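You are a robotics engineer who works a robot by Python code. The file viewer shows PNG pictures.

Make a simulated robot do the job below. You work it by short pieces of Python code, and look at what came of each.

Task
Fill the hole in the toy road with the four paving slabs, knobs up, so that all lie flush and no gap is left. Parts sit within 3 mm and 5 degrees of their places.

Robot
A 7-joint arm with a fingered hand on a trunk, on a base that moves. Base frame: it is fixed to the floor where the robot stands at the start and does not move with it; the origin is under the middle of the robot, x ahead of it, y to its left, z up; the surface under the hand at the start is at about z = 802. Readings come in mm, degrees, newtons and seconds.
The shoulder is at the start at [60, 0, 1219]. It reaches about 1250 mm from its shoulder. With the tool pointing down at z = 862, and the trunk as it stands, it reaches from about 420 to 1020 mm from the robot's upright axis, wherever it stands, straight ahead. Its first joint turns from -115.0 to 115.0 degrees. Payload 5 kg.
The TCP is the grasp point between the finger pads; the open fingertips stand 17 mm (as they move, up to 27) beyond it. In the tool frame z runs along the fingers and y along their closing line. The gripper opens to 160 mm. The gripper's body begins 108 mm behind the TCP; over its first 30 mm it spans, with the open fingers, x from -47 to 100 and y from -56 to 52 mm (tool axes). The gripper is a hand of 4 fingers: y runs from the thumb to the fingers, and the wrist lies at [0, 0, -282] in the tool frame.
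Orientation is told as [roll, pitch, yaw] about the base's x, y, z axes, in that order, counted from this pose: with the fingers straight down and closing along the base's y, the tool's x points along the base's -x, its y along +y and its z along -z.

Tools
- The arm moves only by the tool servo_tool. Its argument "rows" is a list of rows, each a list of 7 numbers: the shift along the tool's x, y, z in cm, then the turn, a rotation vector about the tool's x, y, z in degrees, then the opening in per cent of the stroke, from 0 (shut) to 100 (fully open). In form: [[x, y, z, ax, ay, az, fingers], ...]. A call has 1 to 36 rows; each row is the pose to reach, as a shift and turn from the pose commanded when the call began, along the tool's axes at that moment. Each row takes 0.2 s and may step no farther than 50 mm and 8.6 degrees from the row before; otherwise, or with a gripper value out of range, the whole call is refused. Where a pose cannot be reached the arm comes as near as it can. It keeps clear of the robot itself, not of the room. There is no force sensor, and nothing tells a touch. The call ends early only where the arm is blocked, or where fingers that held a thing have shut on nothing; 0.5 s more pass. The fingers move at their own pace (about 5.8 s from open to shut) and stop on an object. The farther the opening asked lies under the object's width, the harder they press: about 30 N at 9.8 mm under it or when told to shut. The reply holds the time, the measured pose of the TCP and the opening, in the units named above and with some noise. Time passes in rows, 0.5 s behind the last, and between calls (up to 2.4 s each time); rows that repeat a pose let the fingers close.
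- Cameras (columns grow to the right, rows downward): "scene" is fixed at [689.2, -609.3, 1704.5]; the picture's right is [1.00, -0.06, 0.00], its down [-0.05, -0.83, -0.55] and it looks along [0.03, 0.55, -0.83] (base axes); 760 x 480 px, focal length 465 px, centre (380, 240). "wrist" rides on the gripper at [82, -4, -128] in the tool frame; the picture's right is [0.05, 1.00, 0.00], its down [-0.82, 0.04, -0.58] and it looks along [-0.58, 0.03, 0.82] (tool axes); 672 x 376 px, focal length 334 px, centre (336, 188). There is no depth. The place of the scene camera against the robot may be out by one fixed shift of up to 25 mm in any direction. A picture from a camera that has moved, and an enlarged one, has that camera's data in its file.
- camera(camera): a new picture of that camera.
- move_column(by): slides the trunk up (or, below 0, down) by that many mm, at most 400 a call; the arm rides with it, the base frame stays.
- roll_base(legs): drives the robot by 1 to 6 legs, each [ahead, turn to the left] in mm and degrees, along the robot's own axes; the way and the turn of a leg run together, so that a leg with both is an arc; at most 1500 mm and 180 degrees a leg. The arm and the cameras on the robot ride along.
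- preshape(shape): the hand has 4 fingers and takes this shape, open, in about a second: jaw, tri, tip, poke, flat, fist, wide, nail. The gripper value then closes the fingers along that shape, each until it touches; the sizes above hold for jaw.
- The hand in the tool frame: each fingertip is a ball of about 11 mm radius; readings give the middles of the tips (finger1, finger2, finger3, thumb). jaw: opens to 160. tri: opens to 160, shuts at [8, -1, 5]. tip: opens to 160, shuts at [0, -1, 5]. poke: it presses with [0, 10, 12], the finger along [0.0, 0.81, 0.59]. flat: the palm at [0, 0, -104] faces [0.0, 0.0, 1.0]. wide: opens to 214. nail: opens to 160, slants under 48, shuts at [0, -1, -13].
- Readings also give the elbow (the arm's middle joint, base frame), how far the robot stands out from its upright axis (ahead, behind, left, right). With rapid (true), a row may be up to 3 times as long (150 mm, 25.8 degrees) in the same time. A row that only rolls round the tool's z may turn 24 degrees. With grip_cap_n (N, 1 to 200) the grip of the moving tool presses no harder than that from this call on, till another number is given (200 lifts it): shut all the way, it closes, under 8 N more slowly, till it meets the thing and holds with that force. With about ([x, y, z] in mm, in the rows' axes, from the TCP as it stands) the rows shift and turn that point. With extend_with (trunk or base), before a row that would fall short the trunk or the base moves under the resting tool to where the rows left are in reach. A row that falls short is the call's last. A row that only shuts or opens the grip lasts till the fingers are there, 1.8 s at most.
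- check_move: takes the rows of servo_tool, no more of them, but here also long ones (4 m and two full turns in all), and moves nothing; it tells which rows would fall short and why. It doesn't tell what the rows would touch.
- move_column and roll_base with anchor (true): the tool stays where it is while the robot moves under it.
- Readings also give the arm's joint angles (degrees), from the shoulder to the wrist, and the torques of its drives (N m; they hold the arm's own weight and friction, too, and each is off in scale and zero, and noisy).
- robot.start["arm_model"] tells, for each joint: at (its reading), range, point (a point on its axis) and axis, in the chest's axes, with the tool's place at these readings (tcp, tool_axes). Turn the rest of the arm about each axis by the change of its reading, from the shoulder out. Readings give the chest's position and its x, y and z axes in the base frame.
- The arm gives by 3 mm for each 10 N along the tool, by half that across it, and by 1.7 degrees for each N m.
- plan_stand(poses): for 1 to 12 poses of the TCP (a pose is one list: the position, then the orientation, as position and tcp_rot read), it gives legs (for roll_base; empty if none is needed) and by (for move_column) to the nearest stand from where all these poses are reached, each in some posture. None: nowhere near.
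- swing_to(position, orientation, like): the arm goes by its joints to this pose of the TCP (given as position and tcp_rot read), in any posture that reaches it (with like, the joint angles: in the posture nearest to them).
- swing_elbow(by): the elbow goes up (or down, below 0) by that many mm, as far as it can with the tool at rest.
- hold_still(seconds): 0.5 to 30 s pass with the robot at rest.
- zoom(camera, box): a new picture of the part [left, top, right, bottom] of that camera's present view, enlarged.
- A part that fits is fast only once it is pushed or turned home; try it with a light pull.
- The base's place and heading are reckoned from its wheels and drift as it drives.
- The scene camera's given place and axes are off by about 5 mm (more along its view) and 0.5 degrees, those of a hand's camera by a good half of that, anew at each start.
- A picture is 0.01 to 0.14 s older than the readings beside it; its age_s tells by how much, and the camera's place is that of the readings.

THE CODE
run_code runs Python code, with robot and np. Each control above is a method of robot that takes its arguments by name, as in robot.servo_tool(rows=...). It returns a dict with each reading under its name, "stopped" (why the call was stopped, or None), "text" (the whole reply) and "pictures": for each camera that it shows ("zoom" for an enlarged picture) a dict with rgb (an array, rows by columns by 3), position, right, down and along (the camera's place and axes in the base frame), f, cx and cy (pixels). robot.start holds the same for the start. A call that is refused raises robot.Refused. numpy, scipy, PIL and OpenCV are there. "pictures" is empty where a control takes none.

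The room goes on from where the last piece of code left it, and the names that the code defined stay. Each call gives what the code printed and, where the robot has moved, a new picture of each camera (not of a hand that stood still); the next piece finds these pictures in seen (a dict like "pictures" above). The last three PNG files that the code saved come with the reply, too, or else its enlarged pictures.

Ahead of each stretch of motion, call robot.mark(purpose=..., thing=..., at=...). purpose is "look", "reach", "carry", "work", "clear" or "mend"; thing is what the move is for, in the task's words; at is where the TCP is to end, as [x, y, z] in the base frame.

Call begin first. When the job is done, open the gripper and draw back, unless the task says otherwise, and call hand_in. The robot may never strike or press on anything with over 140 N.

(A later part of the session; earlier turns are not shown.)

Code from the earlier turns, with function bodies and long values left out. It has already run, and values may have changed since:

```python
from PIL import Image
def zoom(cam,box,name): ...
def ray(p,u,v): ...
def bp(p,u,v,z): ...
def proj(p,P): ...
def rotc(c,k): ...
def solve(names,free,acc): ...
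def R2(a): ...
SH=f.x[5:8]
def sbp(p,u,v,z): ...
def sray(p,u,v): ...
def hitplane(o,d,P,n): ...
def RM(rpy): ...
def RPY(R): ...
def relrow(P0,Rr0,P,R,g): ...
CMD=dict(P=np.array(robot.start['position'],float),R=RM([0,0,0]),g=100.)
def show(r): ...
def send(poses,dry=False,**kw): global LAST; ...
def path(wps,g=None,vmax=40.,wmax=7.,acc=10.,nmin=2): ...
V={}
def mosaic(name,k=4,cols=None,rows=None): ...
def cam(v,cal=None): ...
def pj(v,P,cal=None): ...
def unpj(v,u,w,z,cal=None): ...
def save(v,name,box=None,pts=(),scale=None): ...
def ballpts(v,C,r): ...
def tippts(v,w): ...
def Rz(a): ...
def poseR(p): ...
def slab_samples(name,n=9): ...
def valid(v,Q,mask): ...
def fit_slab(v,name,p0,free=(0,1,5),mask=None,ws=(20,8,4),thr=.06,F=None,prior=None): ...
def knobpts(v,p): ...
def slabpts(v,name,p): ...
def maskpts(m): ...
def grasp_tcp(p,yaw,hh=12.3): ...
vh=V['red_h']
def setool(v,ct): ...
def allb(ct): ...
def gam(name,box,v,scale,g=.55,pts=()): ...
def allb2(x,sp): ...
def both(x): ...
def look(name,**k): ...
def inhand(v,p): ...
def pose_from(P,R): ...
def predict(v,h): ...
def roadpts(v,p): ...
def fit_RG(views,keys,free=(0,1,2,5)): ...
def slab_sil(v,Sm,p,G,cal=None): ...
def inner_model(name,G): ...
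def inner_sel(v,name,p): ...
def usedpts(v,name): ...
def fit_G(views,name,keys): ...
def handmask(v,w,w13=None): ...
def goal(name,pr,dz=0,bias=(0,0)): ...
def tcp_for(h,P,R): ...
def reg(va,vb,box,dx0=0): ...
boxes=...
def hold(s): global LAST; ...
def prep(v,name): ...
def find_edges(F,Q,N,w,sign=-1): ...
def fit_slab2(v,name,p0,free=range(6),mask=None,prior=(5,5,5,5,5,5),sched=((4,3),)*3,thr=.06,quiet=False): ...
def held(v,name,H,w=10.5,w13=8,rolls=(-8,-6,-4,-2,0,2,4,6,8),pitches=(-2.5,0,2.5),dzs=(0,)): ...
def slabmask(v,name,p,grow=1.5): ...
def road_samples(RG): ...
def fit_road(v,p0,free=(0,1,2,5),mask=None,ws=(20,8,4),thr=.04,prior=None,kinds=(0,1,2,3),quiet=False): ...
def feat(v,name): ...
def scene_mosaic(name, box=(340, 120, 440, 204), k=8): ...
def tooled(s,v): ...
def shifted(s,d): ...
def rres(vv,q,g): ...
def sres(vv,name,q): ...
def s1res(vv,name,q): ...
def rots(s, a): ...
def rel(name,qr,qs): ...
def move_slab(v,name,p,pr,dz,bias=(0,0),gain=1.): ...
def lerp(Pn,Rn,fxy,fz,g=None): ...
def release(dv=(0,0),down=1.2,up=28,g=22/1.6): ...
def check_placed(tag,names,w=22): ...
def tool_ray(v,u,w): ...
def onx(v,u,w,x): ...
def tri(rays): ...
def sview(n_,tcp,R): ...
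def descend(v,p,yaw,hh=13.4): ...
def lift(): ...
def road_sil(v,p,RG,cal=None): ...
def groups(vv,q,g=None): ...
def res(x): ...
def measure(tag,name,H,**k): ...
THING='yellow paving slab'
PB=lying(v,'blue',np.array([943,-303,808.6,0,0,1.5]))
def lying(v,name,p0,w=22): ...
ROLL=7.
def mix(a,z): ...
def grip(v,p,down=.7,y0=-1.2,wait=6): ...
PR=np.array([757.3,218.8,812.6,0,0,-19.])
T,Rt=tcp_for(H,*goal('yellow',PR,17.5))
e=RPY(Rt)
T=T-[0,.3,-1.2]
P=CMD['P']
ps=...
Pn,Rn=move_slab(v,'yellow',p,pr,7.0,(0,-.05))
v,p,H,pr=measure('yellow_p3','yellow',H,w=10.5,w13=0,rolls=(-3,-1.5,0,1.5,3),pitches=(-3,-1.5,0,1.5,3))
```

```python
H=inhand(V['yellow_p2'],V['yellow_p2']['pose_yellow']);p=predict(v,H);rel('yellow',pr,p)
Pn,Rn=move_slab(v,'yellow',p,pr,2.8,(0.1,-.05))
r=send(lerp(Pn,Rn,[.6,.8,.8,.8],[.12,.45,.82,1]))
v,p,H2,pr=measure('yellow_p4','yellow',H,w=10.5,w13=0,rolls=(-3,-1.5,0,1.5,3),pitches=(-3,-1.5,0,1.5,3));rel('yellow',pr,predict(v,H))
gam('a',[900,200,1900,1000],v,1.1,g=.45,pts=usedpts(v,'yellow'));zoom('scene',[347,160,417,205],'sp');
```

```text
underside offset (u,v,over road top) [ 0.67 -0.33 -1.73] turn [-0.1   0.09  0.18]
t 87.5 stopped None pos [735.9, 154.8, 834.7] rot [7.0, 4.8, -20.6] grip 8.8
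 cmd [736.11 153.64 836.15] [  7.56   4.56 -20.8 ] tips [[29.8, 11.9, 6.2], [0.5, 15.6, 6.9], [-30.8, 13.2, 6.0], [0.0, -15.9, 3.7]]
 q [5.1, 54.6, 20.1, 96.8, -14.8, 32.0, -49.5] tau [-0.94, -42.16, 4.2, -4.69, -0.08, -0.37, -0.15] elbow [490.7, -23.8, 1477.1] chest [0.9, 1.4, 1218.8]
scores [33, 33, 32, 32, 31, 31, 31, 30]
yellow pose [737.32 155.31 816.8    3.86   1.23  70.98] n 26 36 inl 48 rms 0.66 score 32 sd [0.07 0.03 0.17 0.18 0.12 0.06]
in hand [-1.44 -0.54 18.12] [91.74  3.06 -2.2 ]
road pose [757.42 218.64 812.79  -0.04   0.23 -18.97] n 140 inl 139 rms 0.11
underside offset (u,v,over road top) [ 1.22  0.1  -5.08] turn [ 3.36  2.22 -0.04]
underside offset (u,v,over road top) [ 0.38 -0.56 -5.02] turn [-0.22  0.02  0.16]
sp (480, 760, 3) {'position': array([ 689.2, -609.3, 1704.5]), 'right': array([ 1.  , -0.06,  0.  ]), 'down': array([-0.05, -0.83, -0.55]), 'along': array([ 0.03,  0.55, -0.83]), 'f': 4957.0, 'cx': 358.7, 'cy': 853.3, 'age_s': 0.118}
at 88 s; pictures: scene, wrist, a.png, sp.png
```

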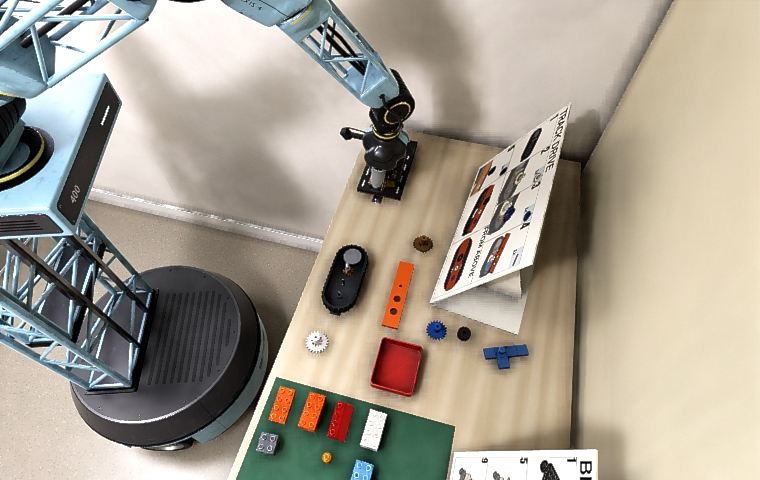

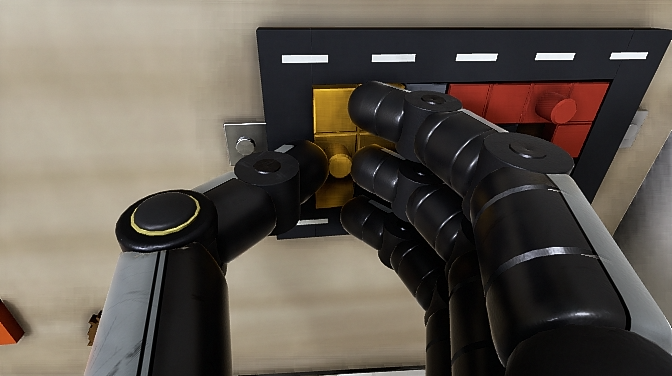

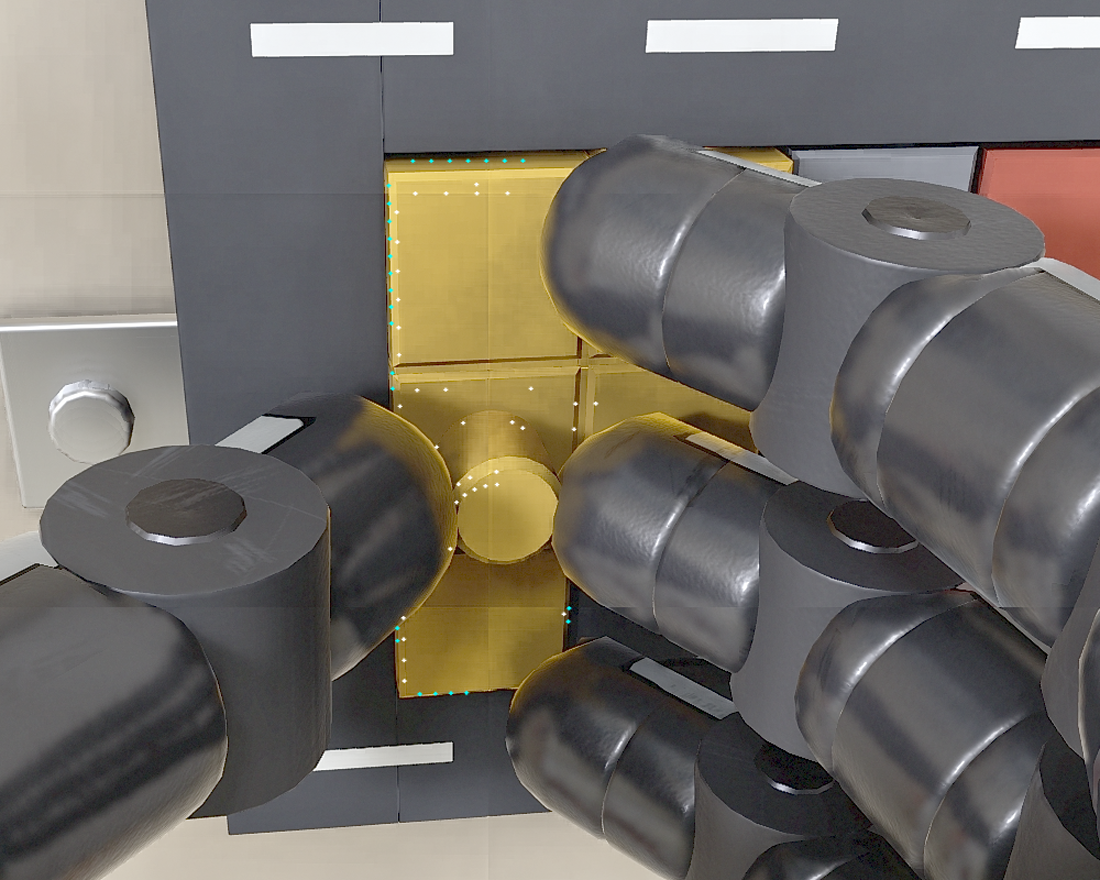

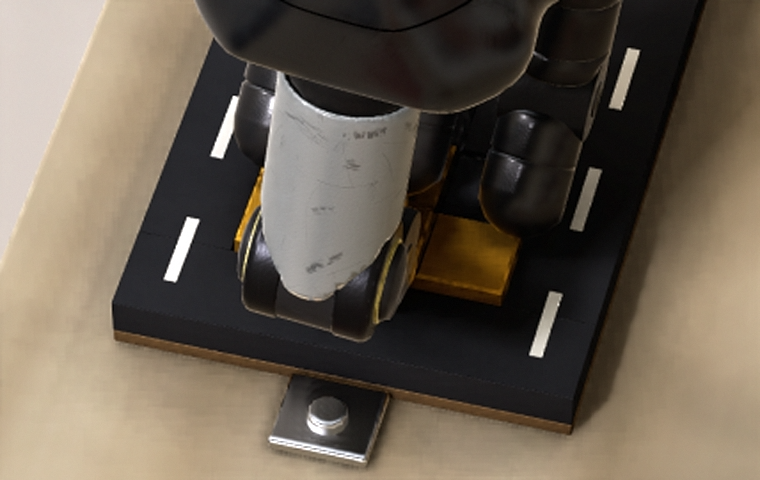

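```python
r=release((-.25,.35),down=0)
v,pts=check_placed('yellow_done',['yellow','red'])
gam('a',[900,0,2500,1100],v,.8,pts=pts);zoom('scene',[347,160,417,205],'sp');
```

```text
t 90.4 stopped None pos [735.5, 153.2, 861.4] rot [7.4, 4.7, -20.7] grip 21.8
 cmd [735.99 154.05 864.15] [  7.56   4.56 -20.8 ] tips [[30.5, 20.9, 6.1], [-0.3, 22.0, 6.0], [-30.2, 20.8, 6.2], [0.2, -23.7, 5.1]]
 q [5.8, 52.3, 21.0, 97.5, -14.2, 33.7, -49.7] tau [0.16, -44.59, 4.76, -5.78, 0.03, 0.0, -0.18] elbow [479.5, -25.9, 1491.0] chest [1.1, 1.5, 1218.8]
road pose [757.69 219.16 812.46   0.08   0.23 -18.98] n 154 inl 154 rms 0.11
yellow pose [736.17 157.48 812.98   0.82   0.47  71.28] n 56 98 inl 106 rms 0.50 score 80 sd [0.06 0.02 0.15 0.14 0.13 0.04]
underside offset (u,v,over road top) [-0.36  0.77 -8.47] turn [0.62 0.47 0.27]
red pose [751.83 267.55 812.61   0.12   0.18 -19.36] n 62 83 inl 139 rms 0.30 score 124 sd [0.06 0.07 0.12 0.06 0.07 0.02]
underside offset (u,v,over road top) [ 0.72 -0.15 -8.95] turn [ 0.05 -0.03 -0.38]
sp (480, 760, 3) {'position': array([ 689.2, -609.3, 1704.5]), 'right': array([ 1.  , -0.06,  0.  ]), 'down': array([-0.05, -0.83, -0.55]), 'along': array([ 0.03,  0.55, -0.83]), 'f': 4957.0, 'cx': 358.7, 'cy': 853.3, 'age_s': 0.111}
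at 90 s; pictures: scene, wrist, a.png, sp.png
```

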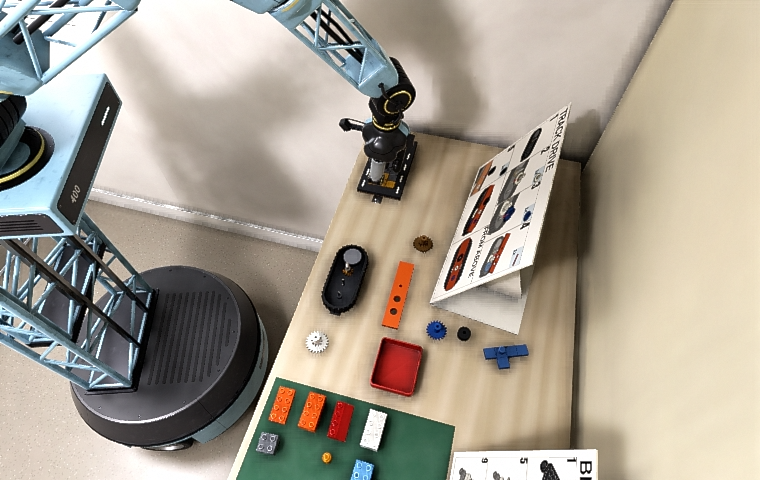

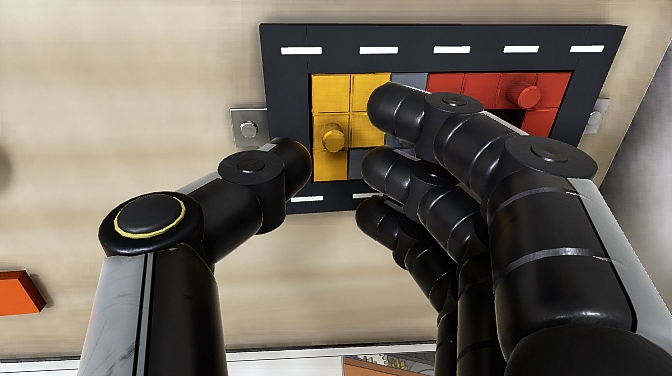

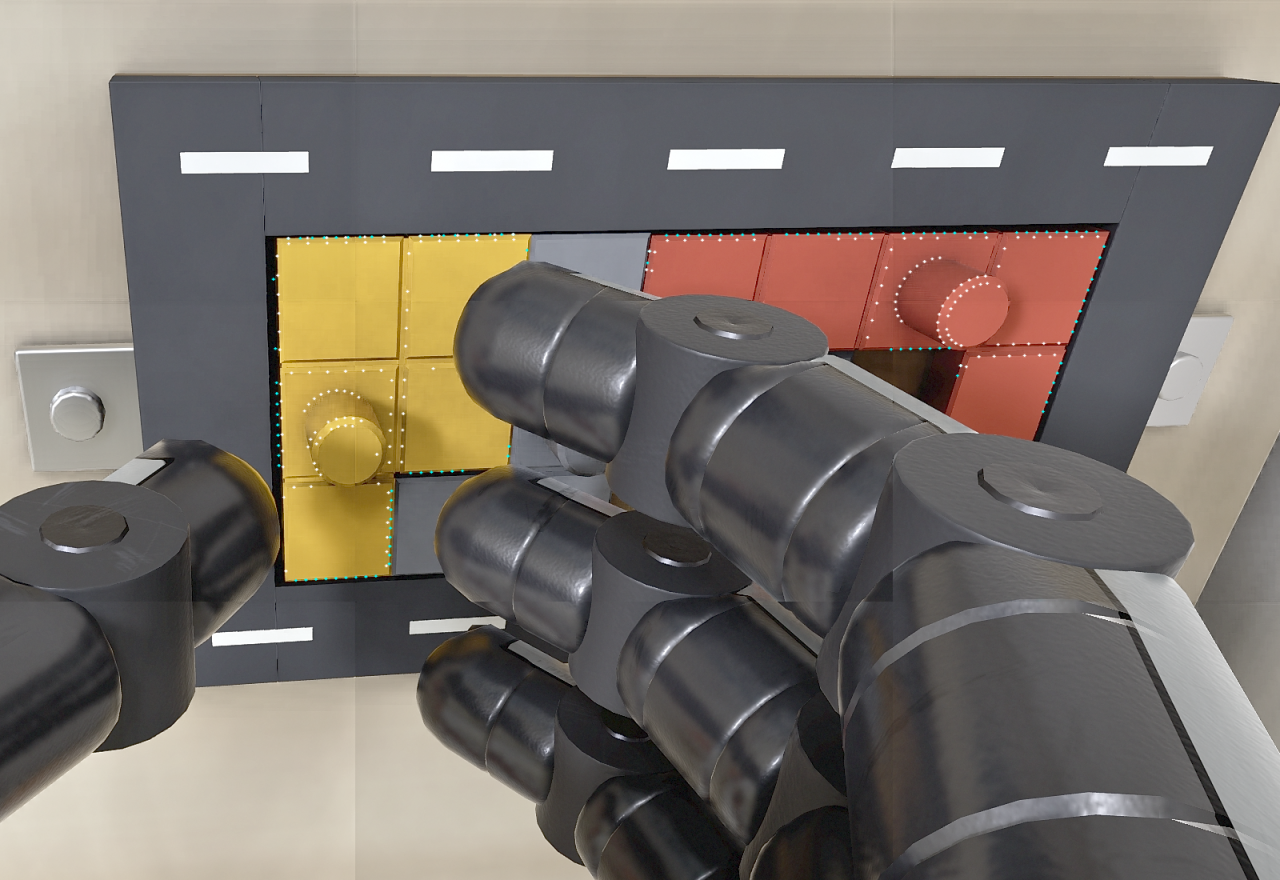

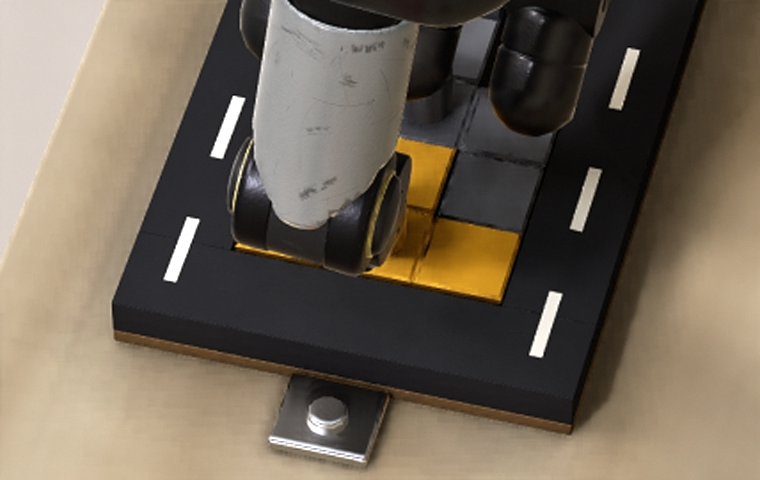

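```python
sb=zoom('scene',[471,334,541,378],'sb2');sb=dict(sb,position=np.array(sb['position'])+SH)
q=fit_slab(sb,'blue',[937.5,-302.5,808.6,0,0,1.7],ws=(15,8,4));SH3=SH+np.r_[PB[:2]-q[:2],0];print(SH3)
c=zoom('scene',[420,250,560,345],'card3');c=dict(c,position=np.array(c['position'])+SH3)
save(V['yellow_h'],'a',[2300,0,2688,200],scale=2);Image.fromarray(c['rgb']).save('b.png')
```

```text
sb2 (480, 760, 3) {'position': array([ 689.2, -609.3, 1704.5]), 'right': array([ 1.  , -0.06,  0.  ]), 'down': array([-0.05, -0.83, -0.55]), 'along': array([ 0.03,  0.55, -0.83]), 'f': 5045.5, 'cx': -988.0, 'cy': -1019.4, 'age_s': 0.111}
blue pose [ 938.02 -301.94  808.6     0.      0.      1.86] n 107 inl 81 rms 0.95
[-6.96 -5.37 -1.52]
card3 (480, 760, 3) {'position': array([ 689.2, -609.3, 1704.5]), 'right': array([ 1.  , -0.06,  0.  ]), 'down': array([-0.05, -0.83, -0.55]), 'along': array([ 0.03,  0.55, -0.83]), 'f': 2348.0, 'cx': -175.8, 'cy': -50.5, 'age_s': 0.111}
at 90 s; pictures: card3.png, a.png, b.png
```

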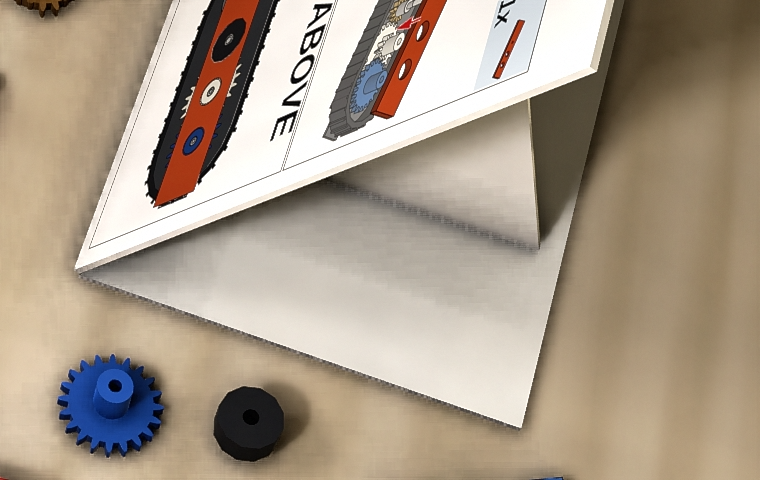

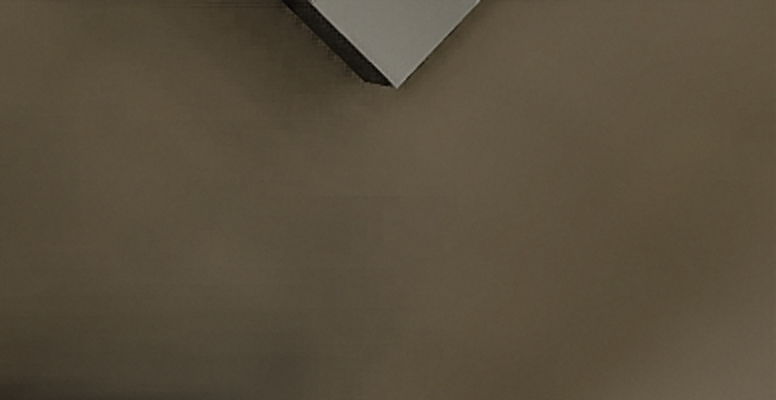

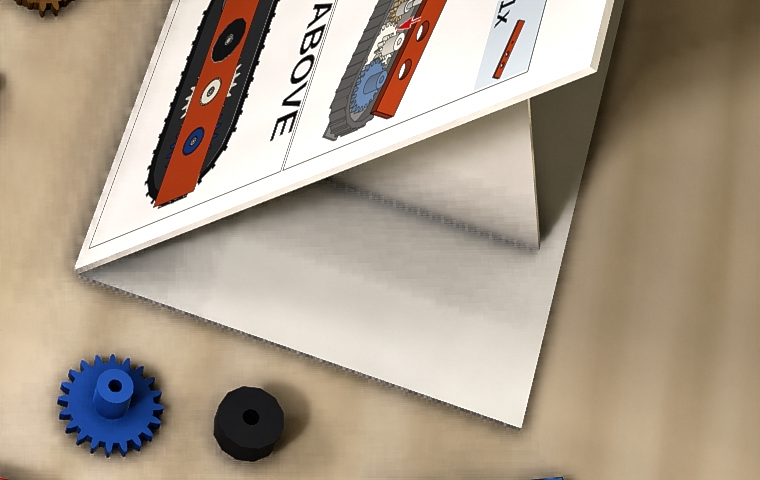

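```python
A=bp(c,76,272,802);B=bp(c,521,427,802);print(A,B,unpj(V['yellow_h'],2300+397/2,44,802))
sd=(B-A)/np.linalg.norm(B-A);nd=np.cross([0,0,1],sd)
T1=hitplane(*ray(c,596,72),A,nd);T0=hitplane(*ray(c,590,70),A,nd);St=bp(c,539,249,802)
sn=lambda P:np.stack([(P-A)@sd,(P-A)@nd,np.asarray(P)[...,2]],-1)
print('top',T1,sn(T1),sn(T0),'strut',sn(St),'blue',sn(PB[:3]))
# card as a slab with its strut, hand as a cloud of spheres
cardpts=np.array([A+(T1-A)*t+nd*k for t in np.linspace(0,1,100) for k in np.r_[0:60:3,60:410:10]]+[St+(A+nd*sn(St)[1]-St)*a+(T1+nd*sn(St)[1]-St)*b for a in np.linspace(0,1,25) for b in np.linspace(0,1,40) if a+b<=1])
from scipy.spatial import cKDTree
tree=cKDTree(cardpts)
HS=[((x,y,z),r) for x in (30,0,-30) for y,z,r in [(22,6,13),(40,-15,15),(50,-32,15),(57,-48,16),(52,-70,15),(45,-100,16)]]+[((0,y,z),r) for y,z,r in [(-24,4,15),(-34,-20,18),(-58,-48,22),(-50,-75,18),(-40,-105,20)]]
HS+=[((x,y,z),20) for x in (-27,27) for y in (-36,0,32) for z in (-120,-147)]+[((-62,y,z),10) for y in (-4,4) for z in (-125,-145,-165)]+[((85,-4,-135),20)]+[((0,0,z),37) for z in (-180,-200,-220,-245)]+[((0,0,-282),58)]
HC=np.array([h[0] for h in HS],float);HR=np.array([h[1] for h in HS])
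def clear(P,R):
    d=tree.query(HC@R.T+P)[0]-HR;k=d.argmin();return round(float(d[k]),1),HC[k].tolist()
ROLL=3.1;yawb=PB[5]+45
Tb=grasp_tcp(PB,yawb,13.4)
for dn,dz in [(0,0),(0,15),(0,25),(0,40),(15,25),(25,40),(50,50)]: print(dn,dz,clear(Tb-nd*dn+[0,0,dz],RM([ROLL,0,yawb])))
Th=Tb-nd*14+[0,0,27+1.5]
ps=path([[732,40,900,5,2,-14],[734,-165,908,ROLL,0,10],[800,-318,900,ROLL,0,38],[890,-345,880,ROLL,0,yawb],[*Th,ROLL,0,yawb]],vmax=44,acc=7)
print(Th,[clear(P,R)[0] for P,R,g in ps]);send(ps,dry=True)
```

```text
[ 815.59 -188.67  802.  ] [ 987.29 -268.77  802.  ] [ 987.87 -267.15  802.  ]
top [ 950.66 -251.68 1060.07] [ 149.05   -0.   1060.07] [ 147.12   -0.   1060.13] strut [179.63  81.91 802.  ] blue [165.1  -51.24 808.63]
0 0 (22.4, [0.0, 0.0, -282.0])
0 15 (20.9, [-27.0, 32.0, -147.0])
0 25 (16.4, [-27.0, 32.0, -147.0])
0 40 (10.2, [-27.0, 32.0, -147.0])
15 25 (25.8, [-27.0, 32.0, -147.0])
25 40 (29.5, [-27.0, 32.0, -147.0])
50 50 (50.8, [-27.0, 32.0, -147.0])
[ 937.9  -317.84  855.57] [183.5, 181.3, 178.2, 174.2, 168.6, 159.2, 146.9, 134.6, 122.3, 109.8, 97.1, 81.3, 72.1, 71.4, 74.5, 59.4, 49.9, 43.7, 38.4, 29.1, 25.0, 23.9]
22 every row is in reach
fingertips at the last pose, as now bent (base frame): [[901.0, -325.0, 848.0], [921.0, -303.0, 848.0], [943.0, -282.0, 848.0], [955.0, -334.0, 847.0]]
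at 90 s; pictures: scene, wrist
```

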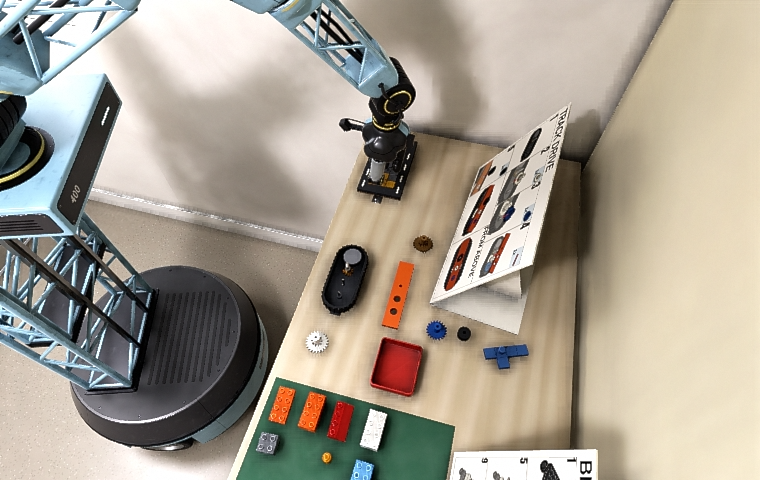

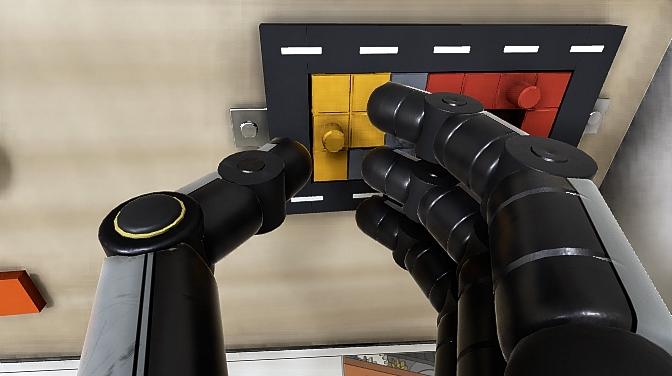

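```python
THING='blue paving slab'
robot.mark(purpose='reach',thing=THING,at=Tb.tolist())
r=send(ps)
v=look('blue_h');p=lying(v,'blue',PB)
gam('a',[850,100,1950,1100],v,.9,pts=usedpts(v,'blue'));zoom('scene',[400,200,620,400],'sp');
```

```text
t 95.2 stopped None pos [937.8, -318.6, 851.4] rot [3.3, 0.1, 46.7] grip 21.8
 cmd [ 937.9  -317.84  855.57] [ 3.1   0.   46.65] tips [[30.5, 20.9, 6.1], [-0.3, 22.0, 6.0], [-30.4, 21.9, 6.2], [0.2, -23.7, 5.1]]
 q [27.7, 84.2, 33.8, 27.5, -33.7, 75.9, -149.2] tau [0.3, -58.11, 3.12, -8.95, -0.29, 0.13, -0.09] elbow [514.5, -211.4, 1233.8] chest [1.4, 1.2, 1218.8]
blue pose [ 943.29 -299.33  807.71    0.      0.      1.48] n 51 87 inl 131 rms 0.44 score 106 sd [0.03 0.04 0.09 0.03]
in tool [-17.63   5.97  43.52]
sp (480, 760, 3) {'position': array([ 689.2, -609.3, 1704.5]), 'right': array([ 1.  , -0.06,  0.  ]), 'down': array([-0.05, -0.83, -0.55]), 'along': array([ 0.03,  0.55, -0.83]), 'f': 1115.3, 'cx': 68.0, 'cy': 96.0, 'age_s': 0.117}
at 95 s; pictures: scene, wrist, a.png, sp.png
```

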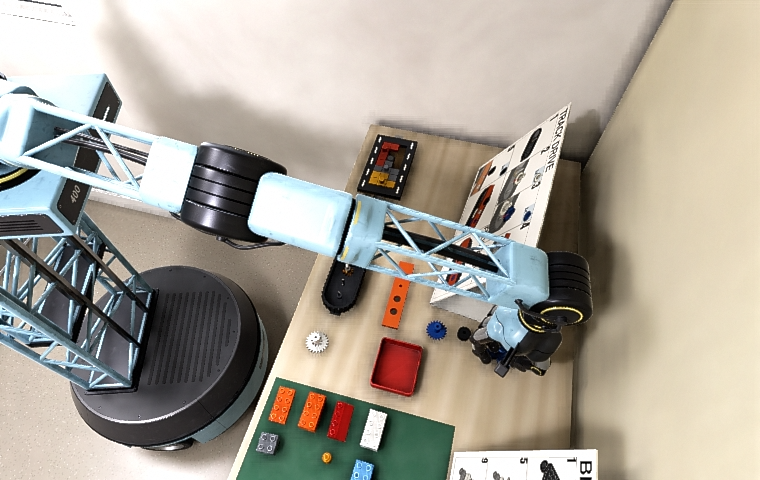

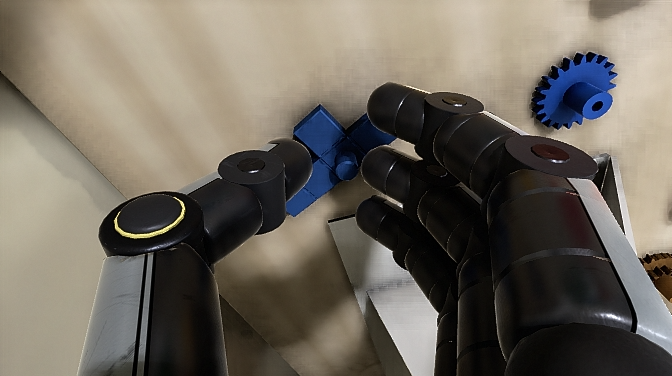

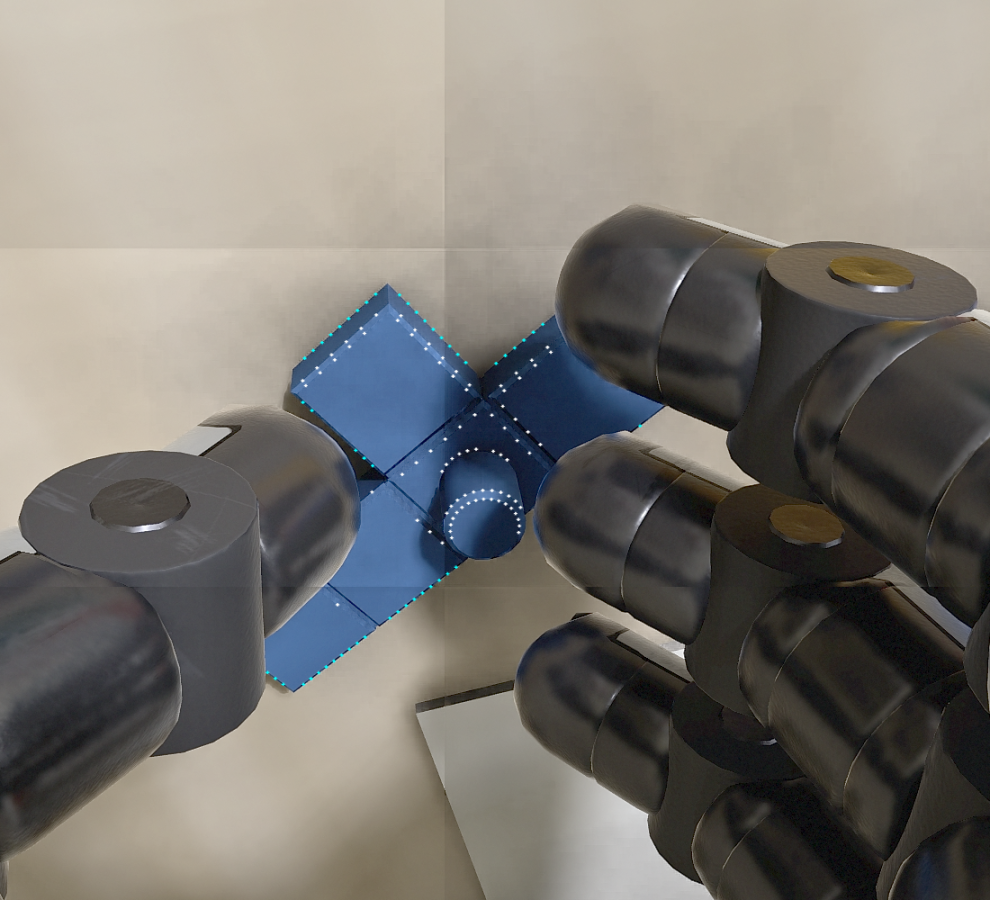

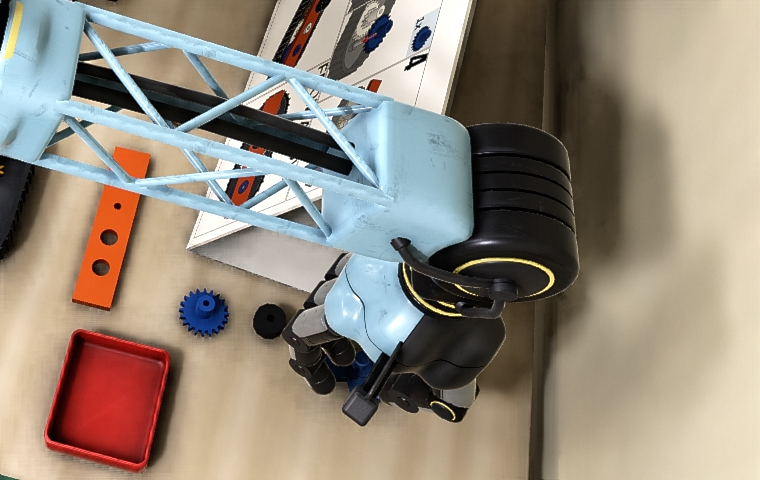

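```python
yawb=p[5]+45;T=grasp_tcp(p,yawb,13.7);Tc=CMD['P']+T-v['tcp'];print(T,Tc)
r=send(path([[Tc[0],Tc[1],Tc[2]+15,ROLL,0,yawb],[*Tc,ROLL,0,yawb]],vmax=10,acc=3))
v=look('blue_g');p=lying(v,'blue',p)
for n_,dx in (('blue_h',-9),('blue_g',-9)):
    print(n_,' '.join('%s %s'%(k,reg(vh,V[n_],b,-dx if k=='thdip' else dx)) for k,b in boxes.items()))
gam('a',[950,200,1850,1100],v,1.1,pts=usedpts(v,'blue'));zoom('scene',[400,200,620,400],'sp');
```

```text
[ 943.56 -299.58  826.45] [ 944.12 -299.45  831.21]
t 96.8 stopped None pos [943.6, -300.4, 828.9] rot [3.2, 0.1, 46.7] grip 21.8
 cmd [ 944.12 -299.45  831.21] [ 3.1   0.   46.48] tips [[30.5, 20.9, 6.1], [-0.3, 22.0, 6.0], [-30.4, 21.9, 6.2], [0.2, -23.7, 5.1]]
 q [26.1, 85.9, 33.4, 26.6, -33.5, 74.8, -148.3] tau [-0.22, -57.04, 3.78, -8.79, -0.12, 0.14, -0.22] elbow [520.5, -198.9, 1218.3] chest [1.1, 1.2, 1218.8]
blue pose [ 943.48 -298.29  809.07    0.      0.      1.39] n 53 82 inl 126 rms 0.44 score 101 sd [0.02 0.03 0.08 0.03]
in tool [ 0.4  -1.69 19.91]
blue_h f1dip [-10.89  -1.11   0.62] f2dip [-6.8  -0.97  0.59] f3dip [-6.38 -0.72  0.58] f1seam [  1.9  -17.91   0.45] f2seam [  5.21 -12.16   0.42] f3seam [-3.75 -3.07  0.32] thdip [ 8.39 -1.25  0.47]
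blue_g f1dip [-10.9   -1.12   0.57] f2dip [-6.63 -0.94  0.59] f3dip [-6.39 -0.76  0.59] f1seam [  1.92 -17.84   0.47] f2seam [  5.2  -12.06   0.43] f3seam [  7.44 -11.95   0.31] thdip [ 8.38 -1.18  0.5 ]
sp (480, 760, 3) {'position': array([ 689.2, -609.3, 1704.5]), 'right': array([ 1.  , -0.06,  0.  ]), 'down': array([-0.05, -0.83, -0.55]), 'along': array([ 0.03,  0.55, -0.83]), 'f': 1115.3, 'cx': 68.0, 'cy': 96.0, 'age_s': 0.13}
at 97 s; pictures: scene, wrist, a.png, sp.png
```

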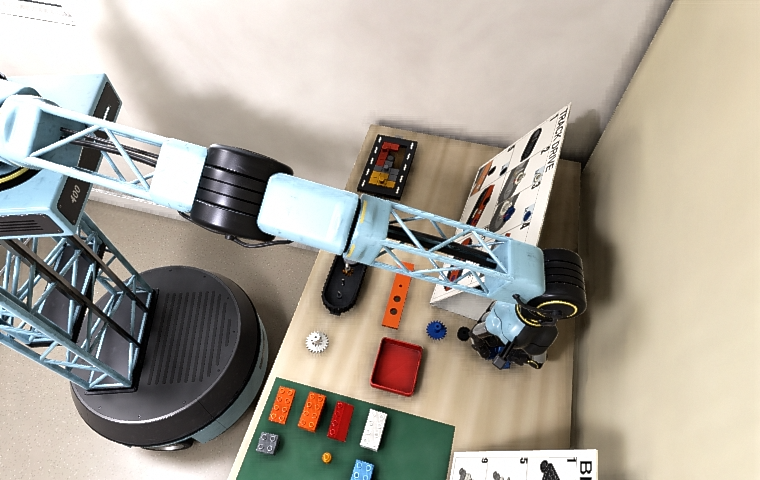

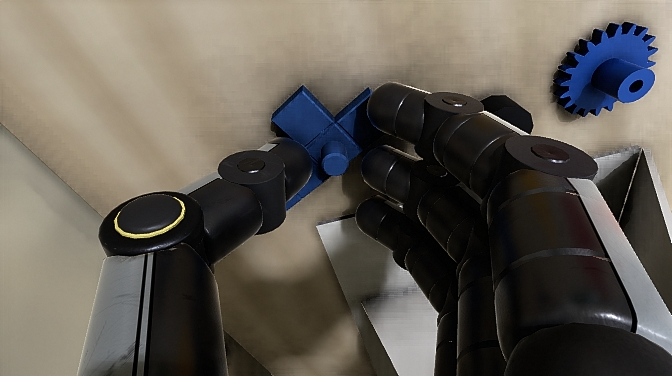

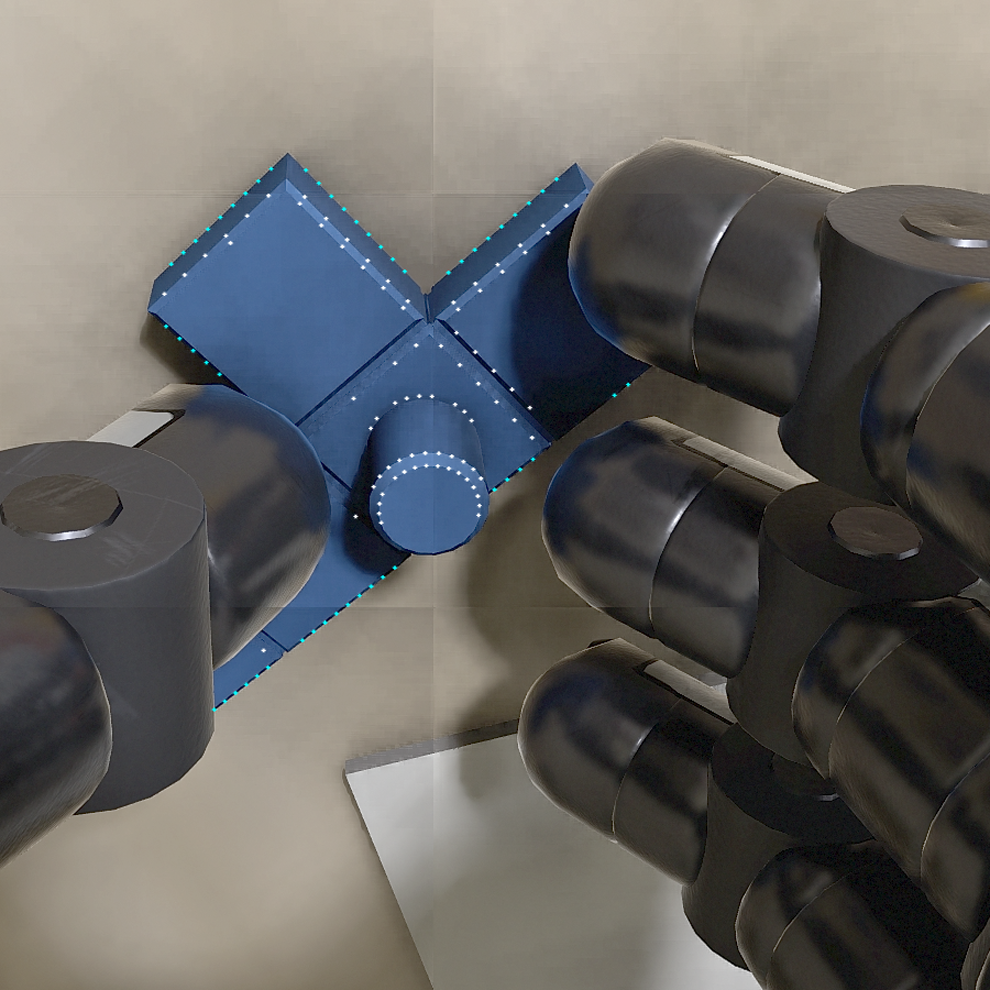

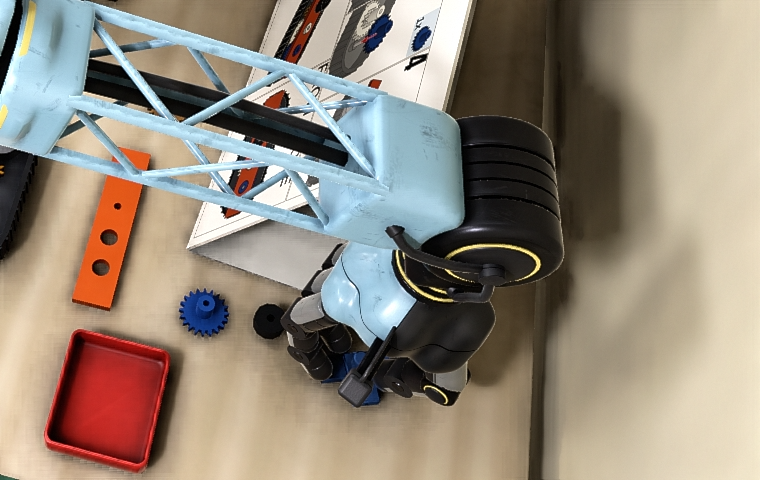

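```python
t=inhand(v,p)[0];d=v['R']@np.array([t[0]-.1,t[1]+.6,0]);d[2]=0
P=CMD['P']+d;R=CMD['R']
r=send([(P-[0,0,z],R,16/1.6) for z in (.8,1.9,2.6)])
v=look('blue_g2');p=lying(v,'blue',p,w=15)
print(' '.join('%s %s'%(k,reg(V['blue_g'],v,(b[0]+(9 if k=='thdip' else -9),b[1],b[2]+(9 if k=='thdip' else -9),b[3]),30 if k=='thdip' else -28)) for k,b in boxes.items()))
gam('a',[950,200,1850,1100],v,1.1,pts=usedpts(v,'blue'))
```

```text
t 97.9 stopped None pos [945.3, -301.6, 829.0] rot [3.2, 0.0, 46.7] grip 16.6
 cmd [ 944.7  -300.41  828.61] [ 3.1   0.   46.48] tips [[29.6, 17.2, 5.6], [0.1, 17.8, 6.6], [-30.1, 17.4, 5.9], [-0.3, -19.4, 2.7]]
 q [25.9, 86.4, 33.4, 25.5, -33.5, 75.2, -148.6] tau [0.06, -55.65, 3.06, -8.0, -0.12, 0.31, -0.2] elbow [521.8, -195.2, 1213.6] chest [1.0, 1.3, 1218.8]
blue pose [ 940.08 -296.85  809.03    0.      0.      2.97] n 41 66 inl 97 rms 0.39 score 79 sd [0.03 0.03 0.08 0.04]
in tool [ 0.17  2.48 18.16]
f1dip [-35.55  -1.88   0.9 ] f2dip [-25.3   -1.65   0.73] f3dip [-30.15  -0.9    0.46] f1seam [-34.13  -0.34   0.91] f2seam [-24.96   0.83   0.92] f3seam [-29.17   0.07   0.83] thdip [47.34  5.71  0.81]
at 98 s; pictures: scene, wrist, a.png
```

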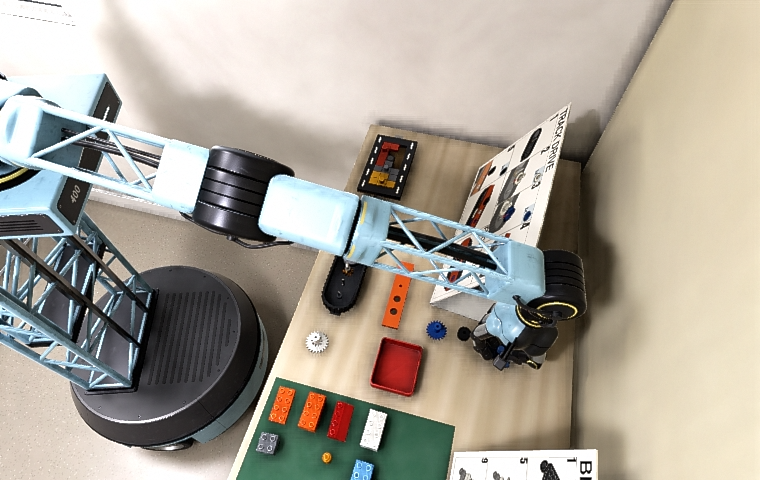

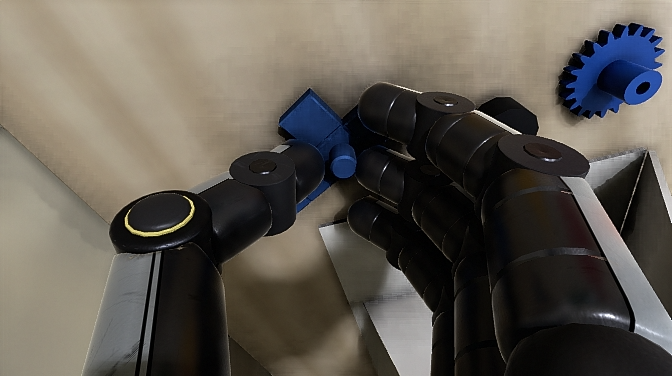

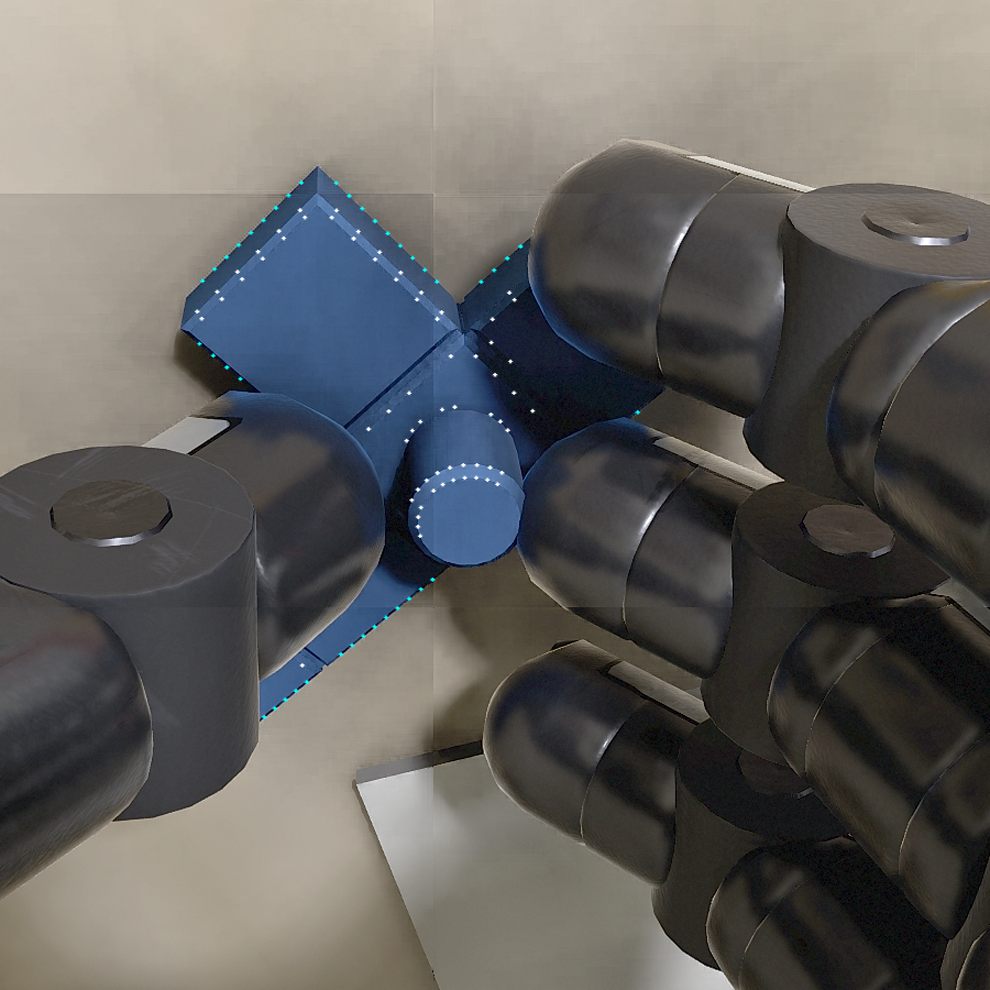

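```python
z=CMD['P'][2]+.5
robot.mark(purpose='mend',thing=THING,at=[880,-368,827])
ps=path([[922,-332,z,ROLL,0,5],[880,-368,z,ROLL,0,-94]],g=12/1.6,vmax=30,wmax=7.5,acc=7)
print(len(ps),[clear(P,R)[0] for P,R,g in ps])
assert min(clear(P,R)[0] for P,R,g in ps)>14
r=send([(CMD['P'],CMD['R'],12/1.6)]+ps,grip_cap_n=3)
v=look('blue_s');p=lying(v,'blue',predict(v,inhand(V['blue_g2'],p))*[1,1,1,0,0,1],w=12)
gam('a',[950,200,1850,1100],v,1.1,pts=usedpts(v,'blue'))
```

```text
23 [20.7, 23.1, 27.0, 32.6, 39.0, 45.2, 50.8, 55.7, 56.8, 57.5, 58.9, 61.0, 63.8, 66.9, 69.3, 69.2, 62.2, 55.5, 49.2, 44.7, 41.9, 40.4, 40.0]
t 103.3 stopped None pos [879.9, -368.4, 826.5] rot [3.3, -0.2, -94.3] grip 13.3
 cmd [ 880.   -368.    829.11] [  3.1   0.  -94. ] tips [[30.5, 16.3, 6.1], [0.0, 19.0, 6.0], [-29.5, 15.5, 5.6], [1.0, -17.4, 3.8]]
 q [29.2, 71.0, 10.5, 55.5, -11.5, 51.2, -14.7] tau [-0.07, -52.27, 0.45, -8.19, -0.32, -0.09, -0.13] elbow [491.2, -229.1, 1341.5] chest [-0.3, -0.8, 1219.7]
blue pose [ 883.35 -370.21  808.65    0.      0.   -137.68] n 30 64 inl 87 rms 0.42 score 70 sd [0.01 0.04 0.08 0.04]
in tool [ 0.31  3.04 18.93]
at 103 s; pictures: scene, wrist, a.png
```

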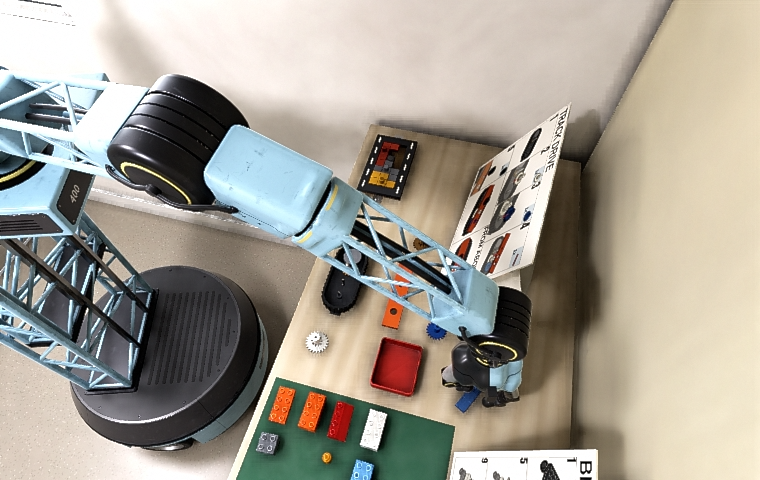

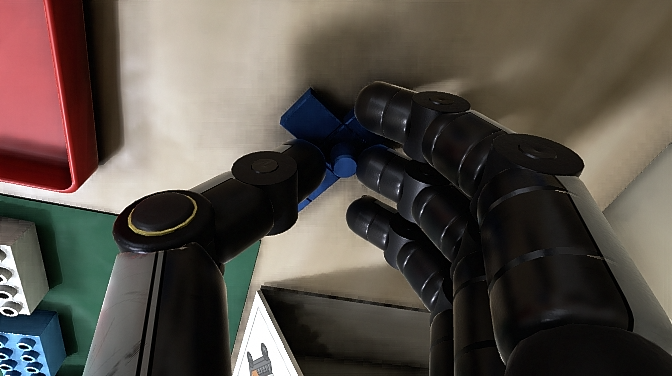

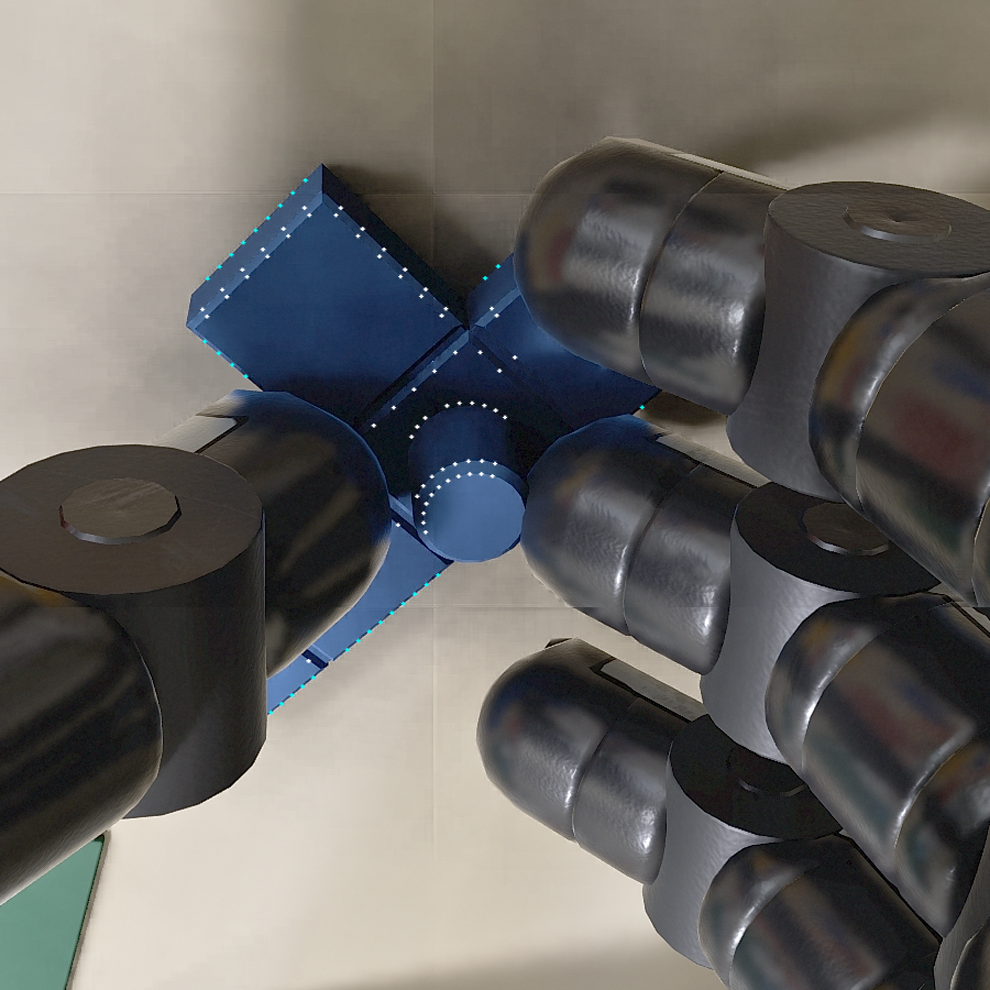

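```python
ROLL=7.;yawb=p[5]+180;Rb=RM([ROLL,0,yawb])
bias=lambda y:RM([0,0,y])@np.array([-2.4,1.0,0])
K=p[:3]-bias(-94);pb=np.r_[K+bias(yawb),0,0,p[5]]
T=pb[:3]-Rb@np.array([-1.2,-1.3,18.2]);off=np.array([0,-.4,-2.0]);Tc=T-off;print(K,T,v['tcp'])
robot.mark(purpose='reach',thing=THING,at=T.tolist())
g=24/1.6;P=CMD['P'];R=CMD['R']
first=[(P+[0,0,.8],R,g),(P+[1,0,3],R,g)]
c0=dict(CMD);CMD.update(P=first[-1][0])
ps=path([[K[0],K[1]+.4,Tc[2]+9,3.5,0,-82],[K[0]+.3,K[1]+.4,Tc[2]+10,6.7,0,yawb-8],[Tc[0],Tc[1],Tc[2]+5,ROLL,0,yawb]],g=g,vmax=30,wmax=8,acc=9)
CMD.update(c0)
r=send(first+ps+[(Tc+[0,0,1.5],Rb,g),(Tc,Rb,g)])
v=look('blue_g3');p=lying(v,'blue',pb,w=24)
gam('a',[950,100,1850,1100],v,1.1,pts=usedpts(v,'blue'))
```

```text
[ 882.52 -367.75  808.65] [ 883.36 -366.89  826.87] [ 879.19 -370.14  827.36]
t 109.4 stopped None pos [883.8, -367.1, 827.1] rot [6.9, 0.1, 42.4] grip 24.1
 cmd [ 883.36 -366.49  828.87] [ 7.    0.   42.32] tips [[30.1, 21.1, 5.8], [-0.2, 22.2, 5.3], [-29.3, 22.1, 5.9], [-0.1, -25.3, 4.2]]
 q [34.7, 82.6, 34.9, 36.2, -33.8, 73.7, -146.9] tau [-0.27, -56.86, 4.79, -7.97, -0.21, 0.17, -0.12] elbow [486.0, -261.9, 1247.8] chest [0.9, -0.6, 1219.2]
blue pose [ 881.76 -365.36  808.6     0.      0.   -137.72] n 82 85 inl 118 rms 0.49 score 88 sd [0.01 0.02 0.06 0.02]
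in tool [ 0.23 -0.91 17.42]
at 109 s; pictures: scene, wrist, a.png
```

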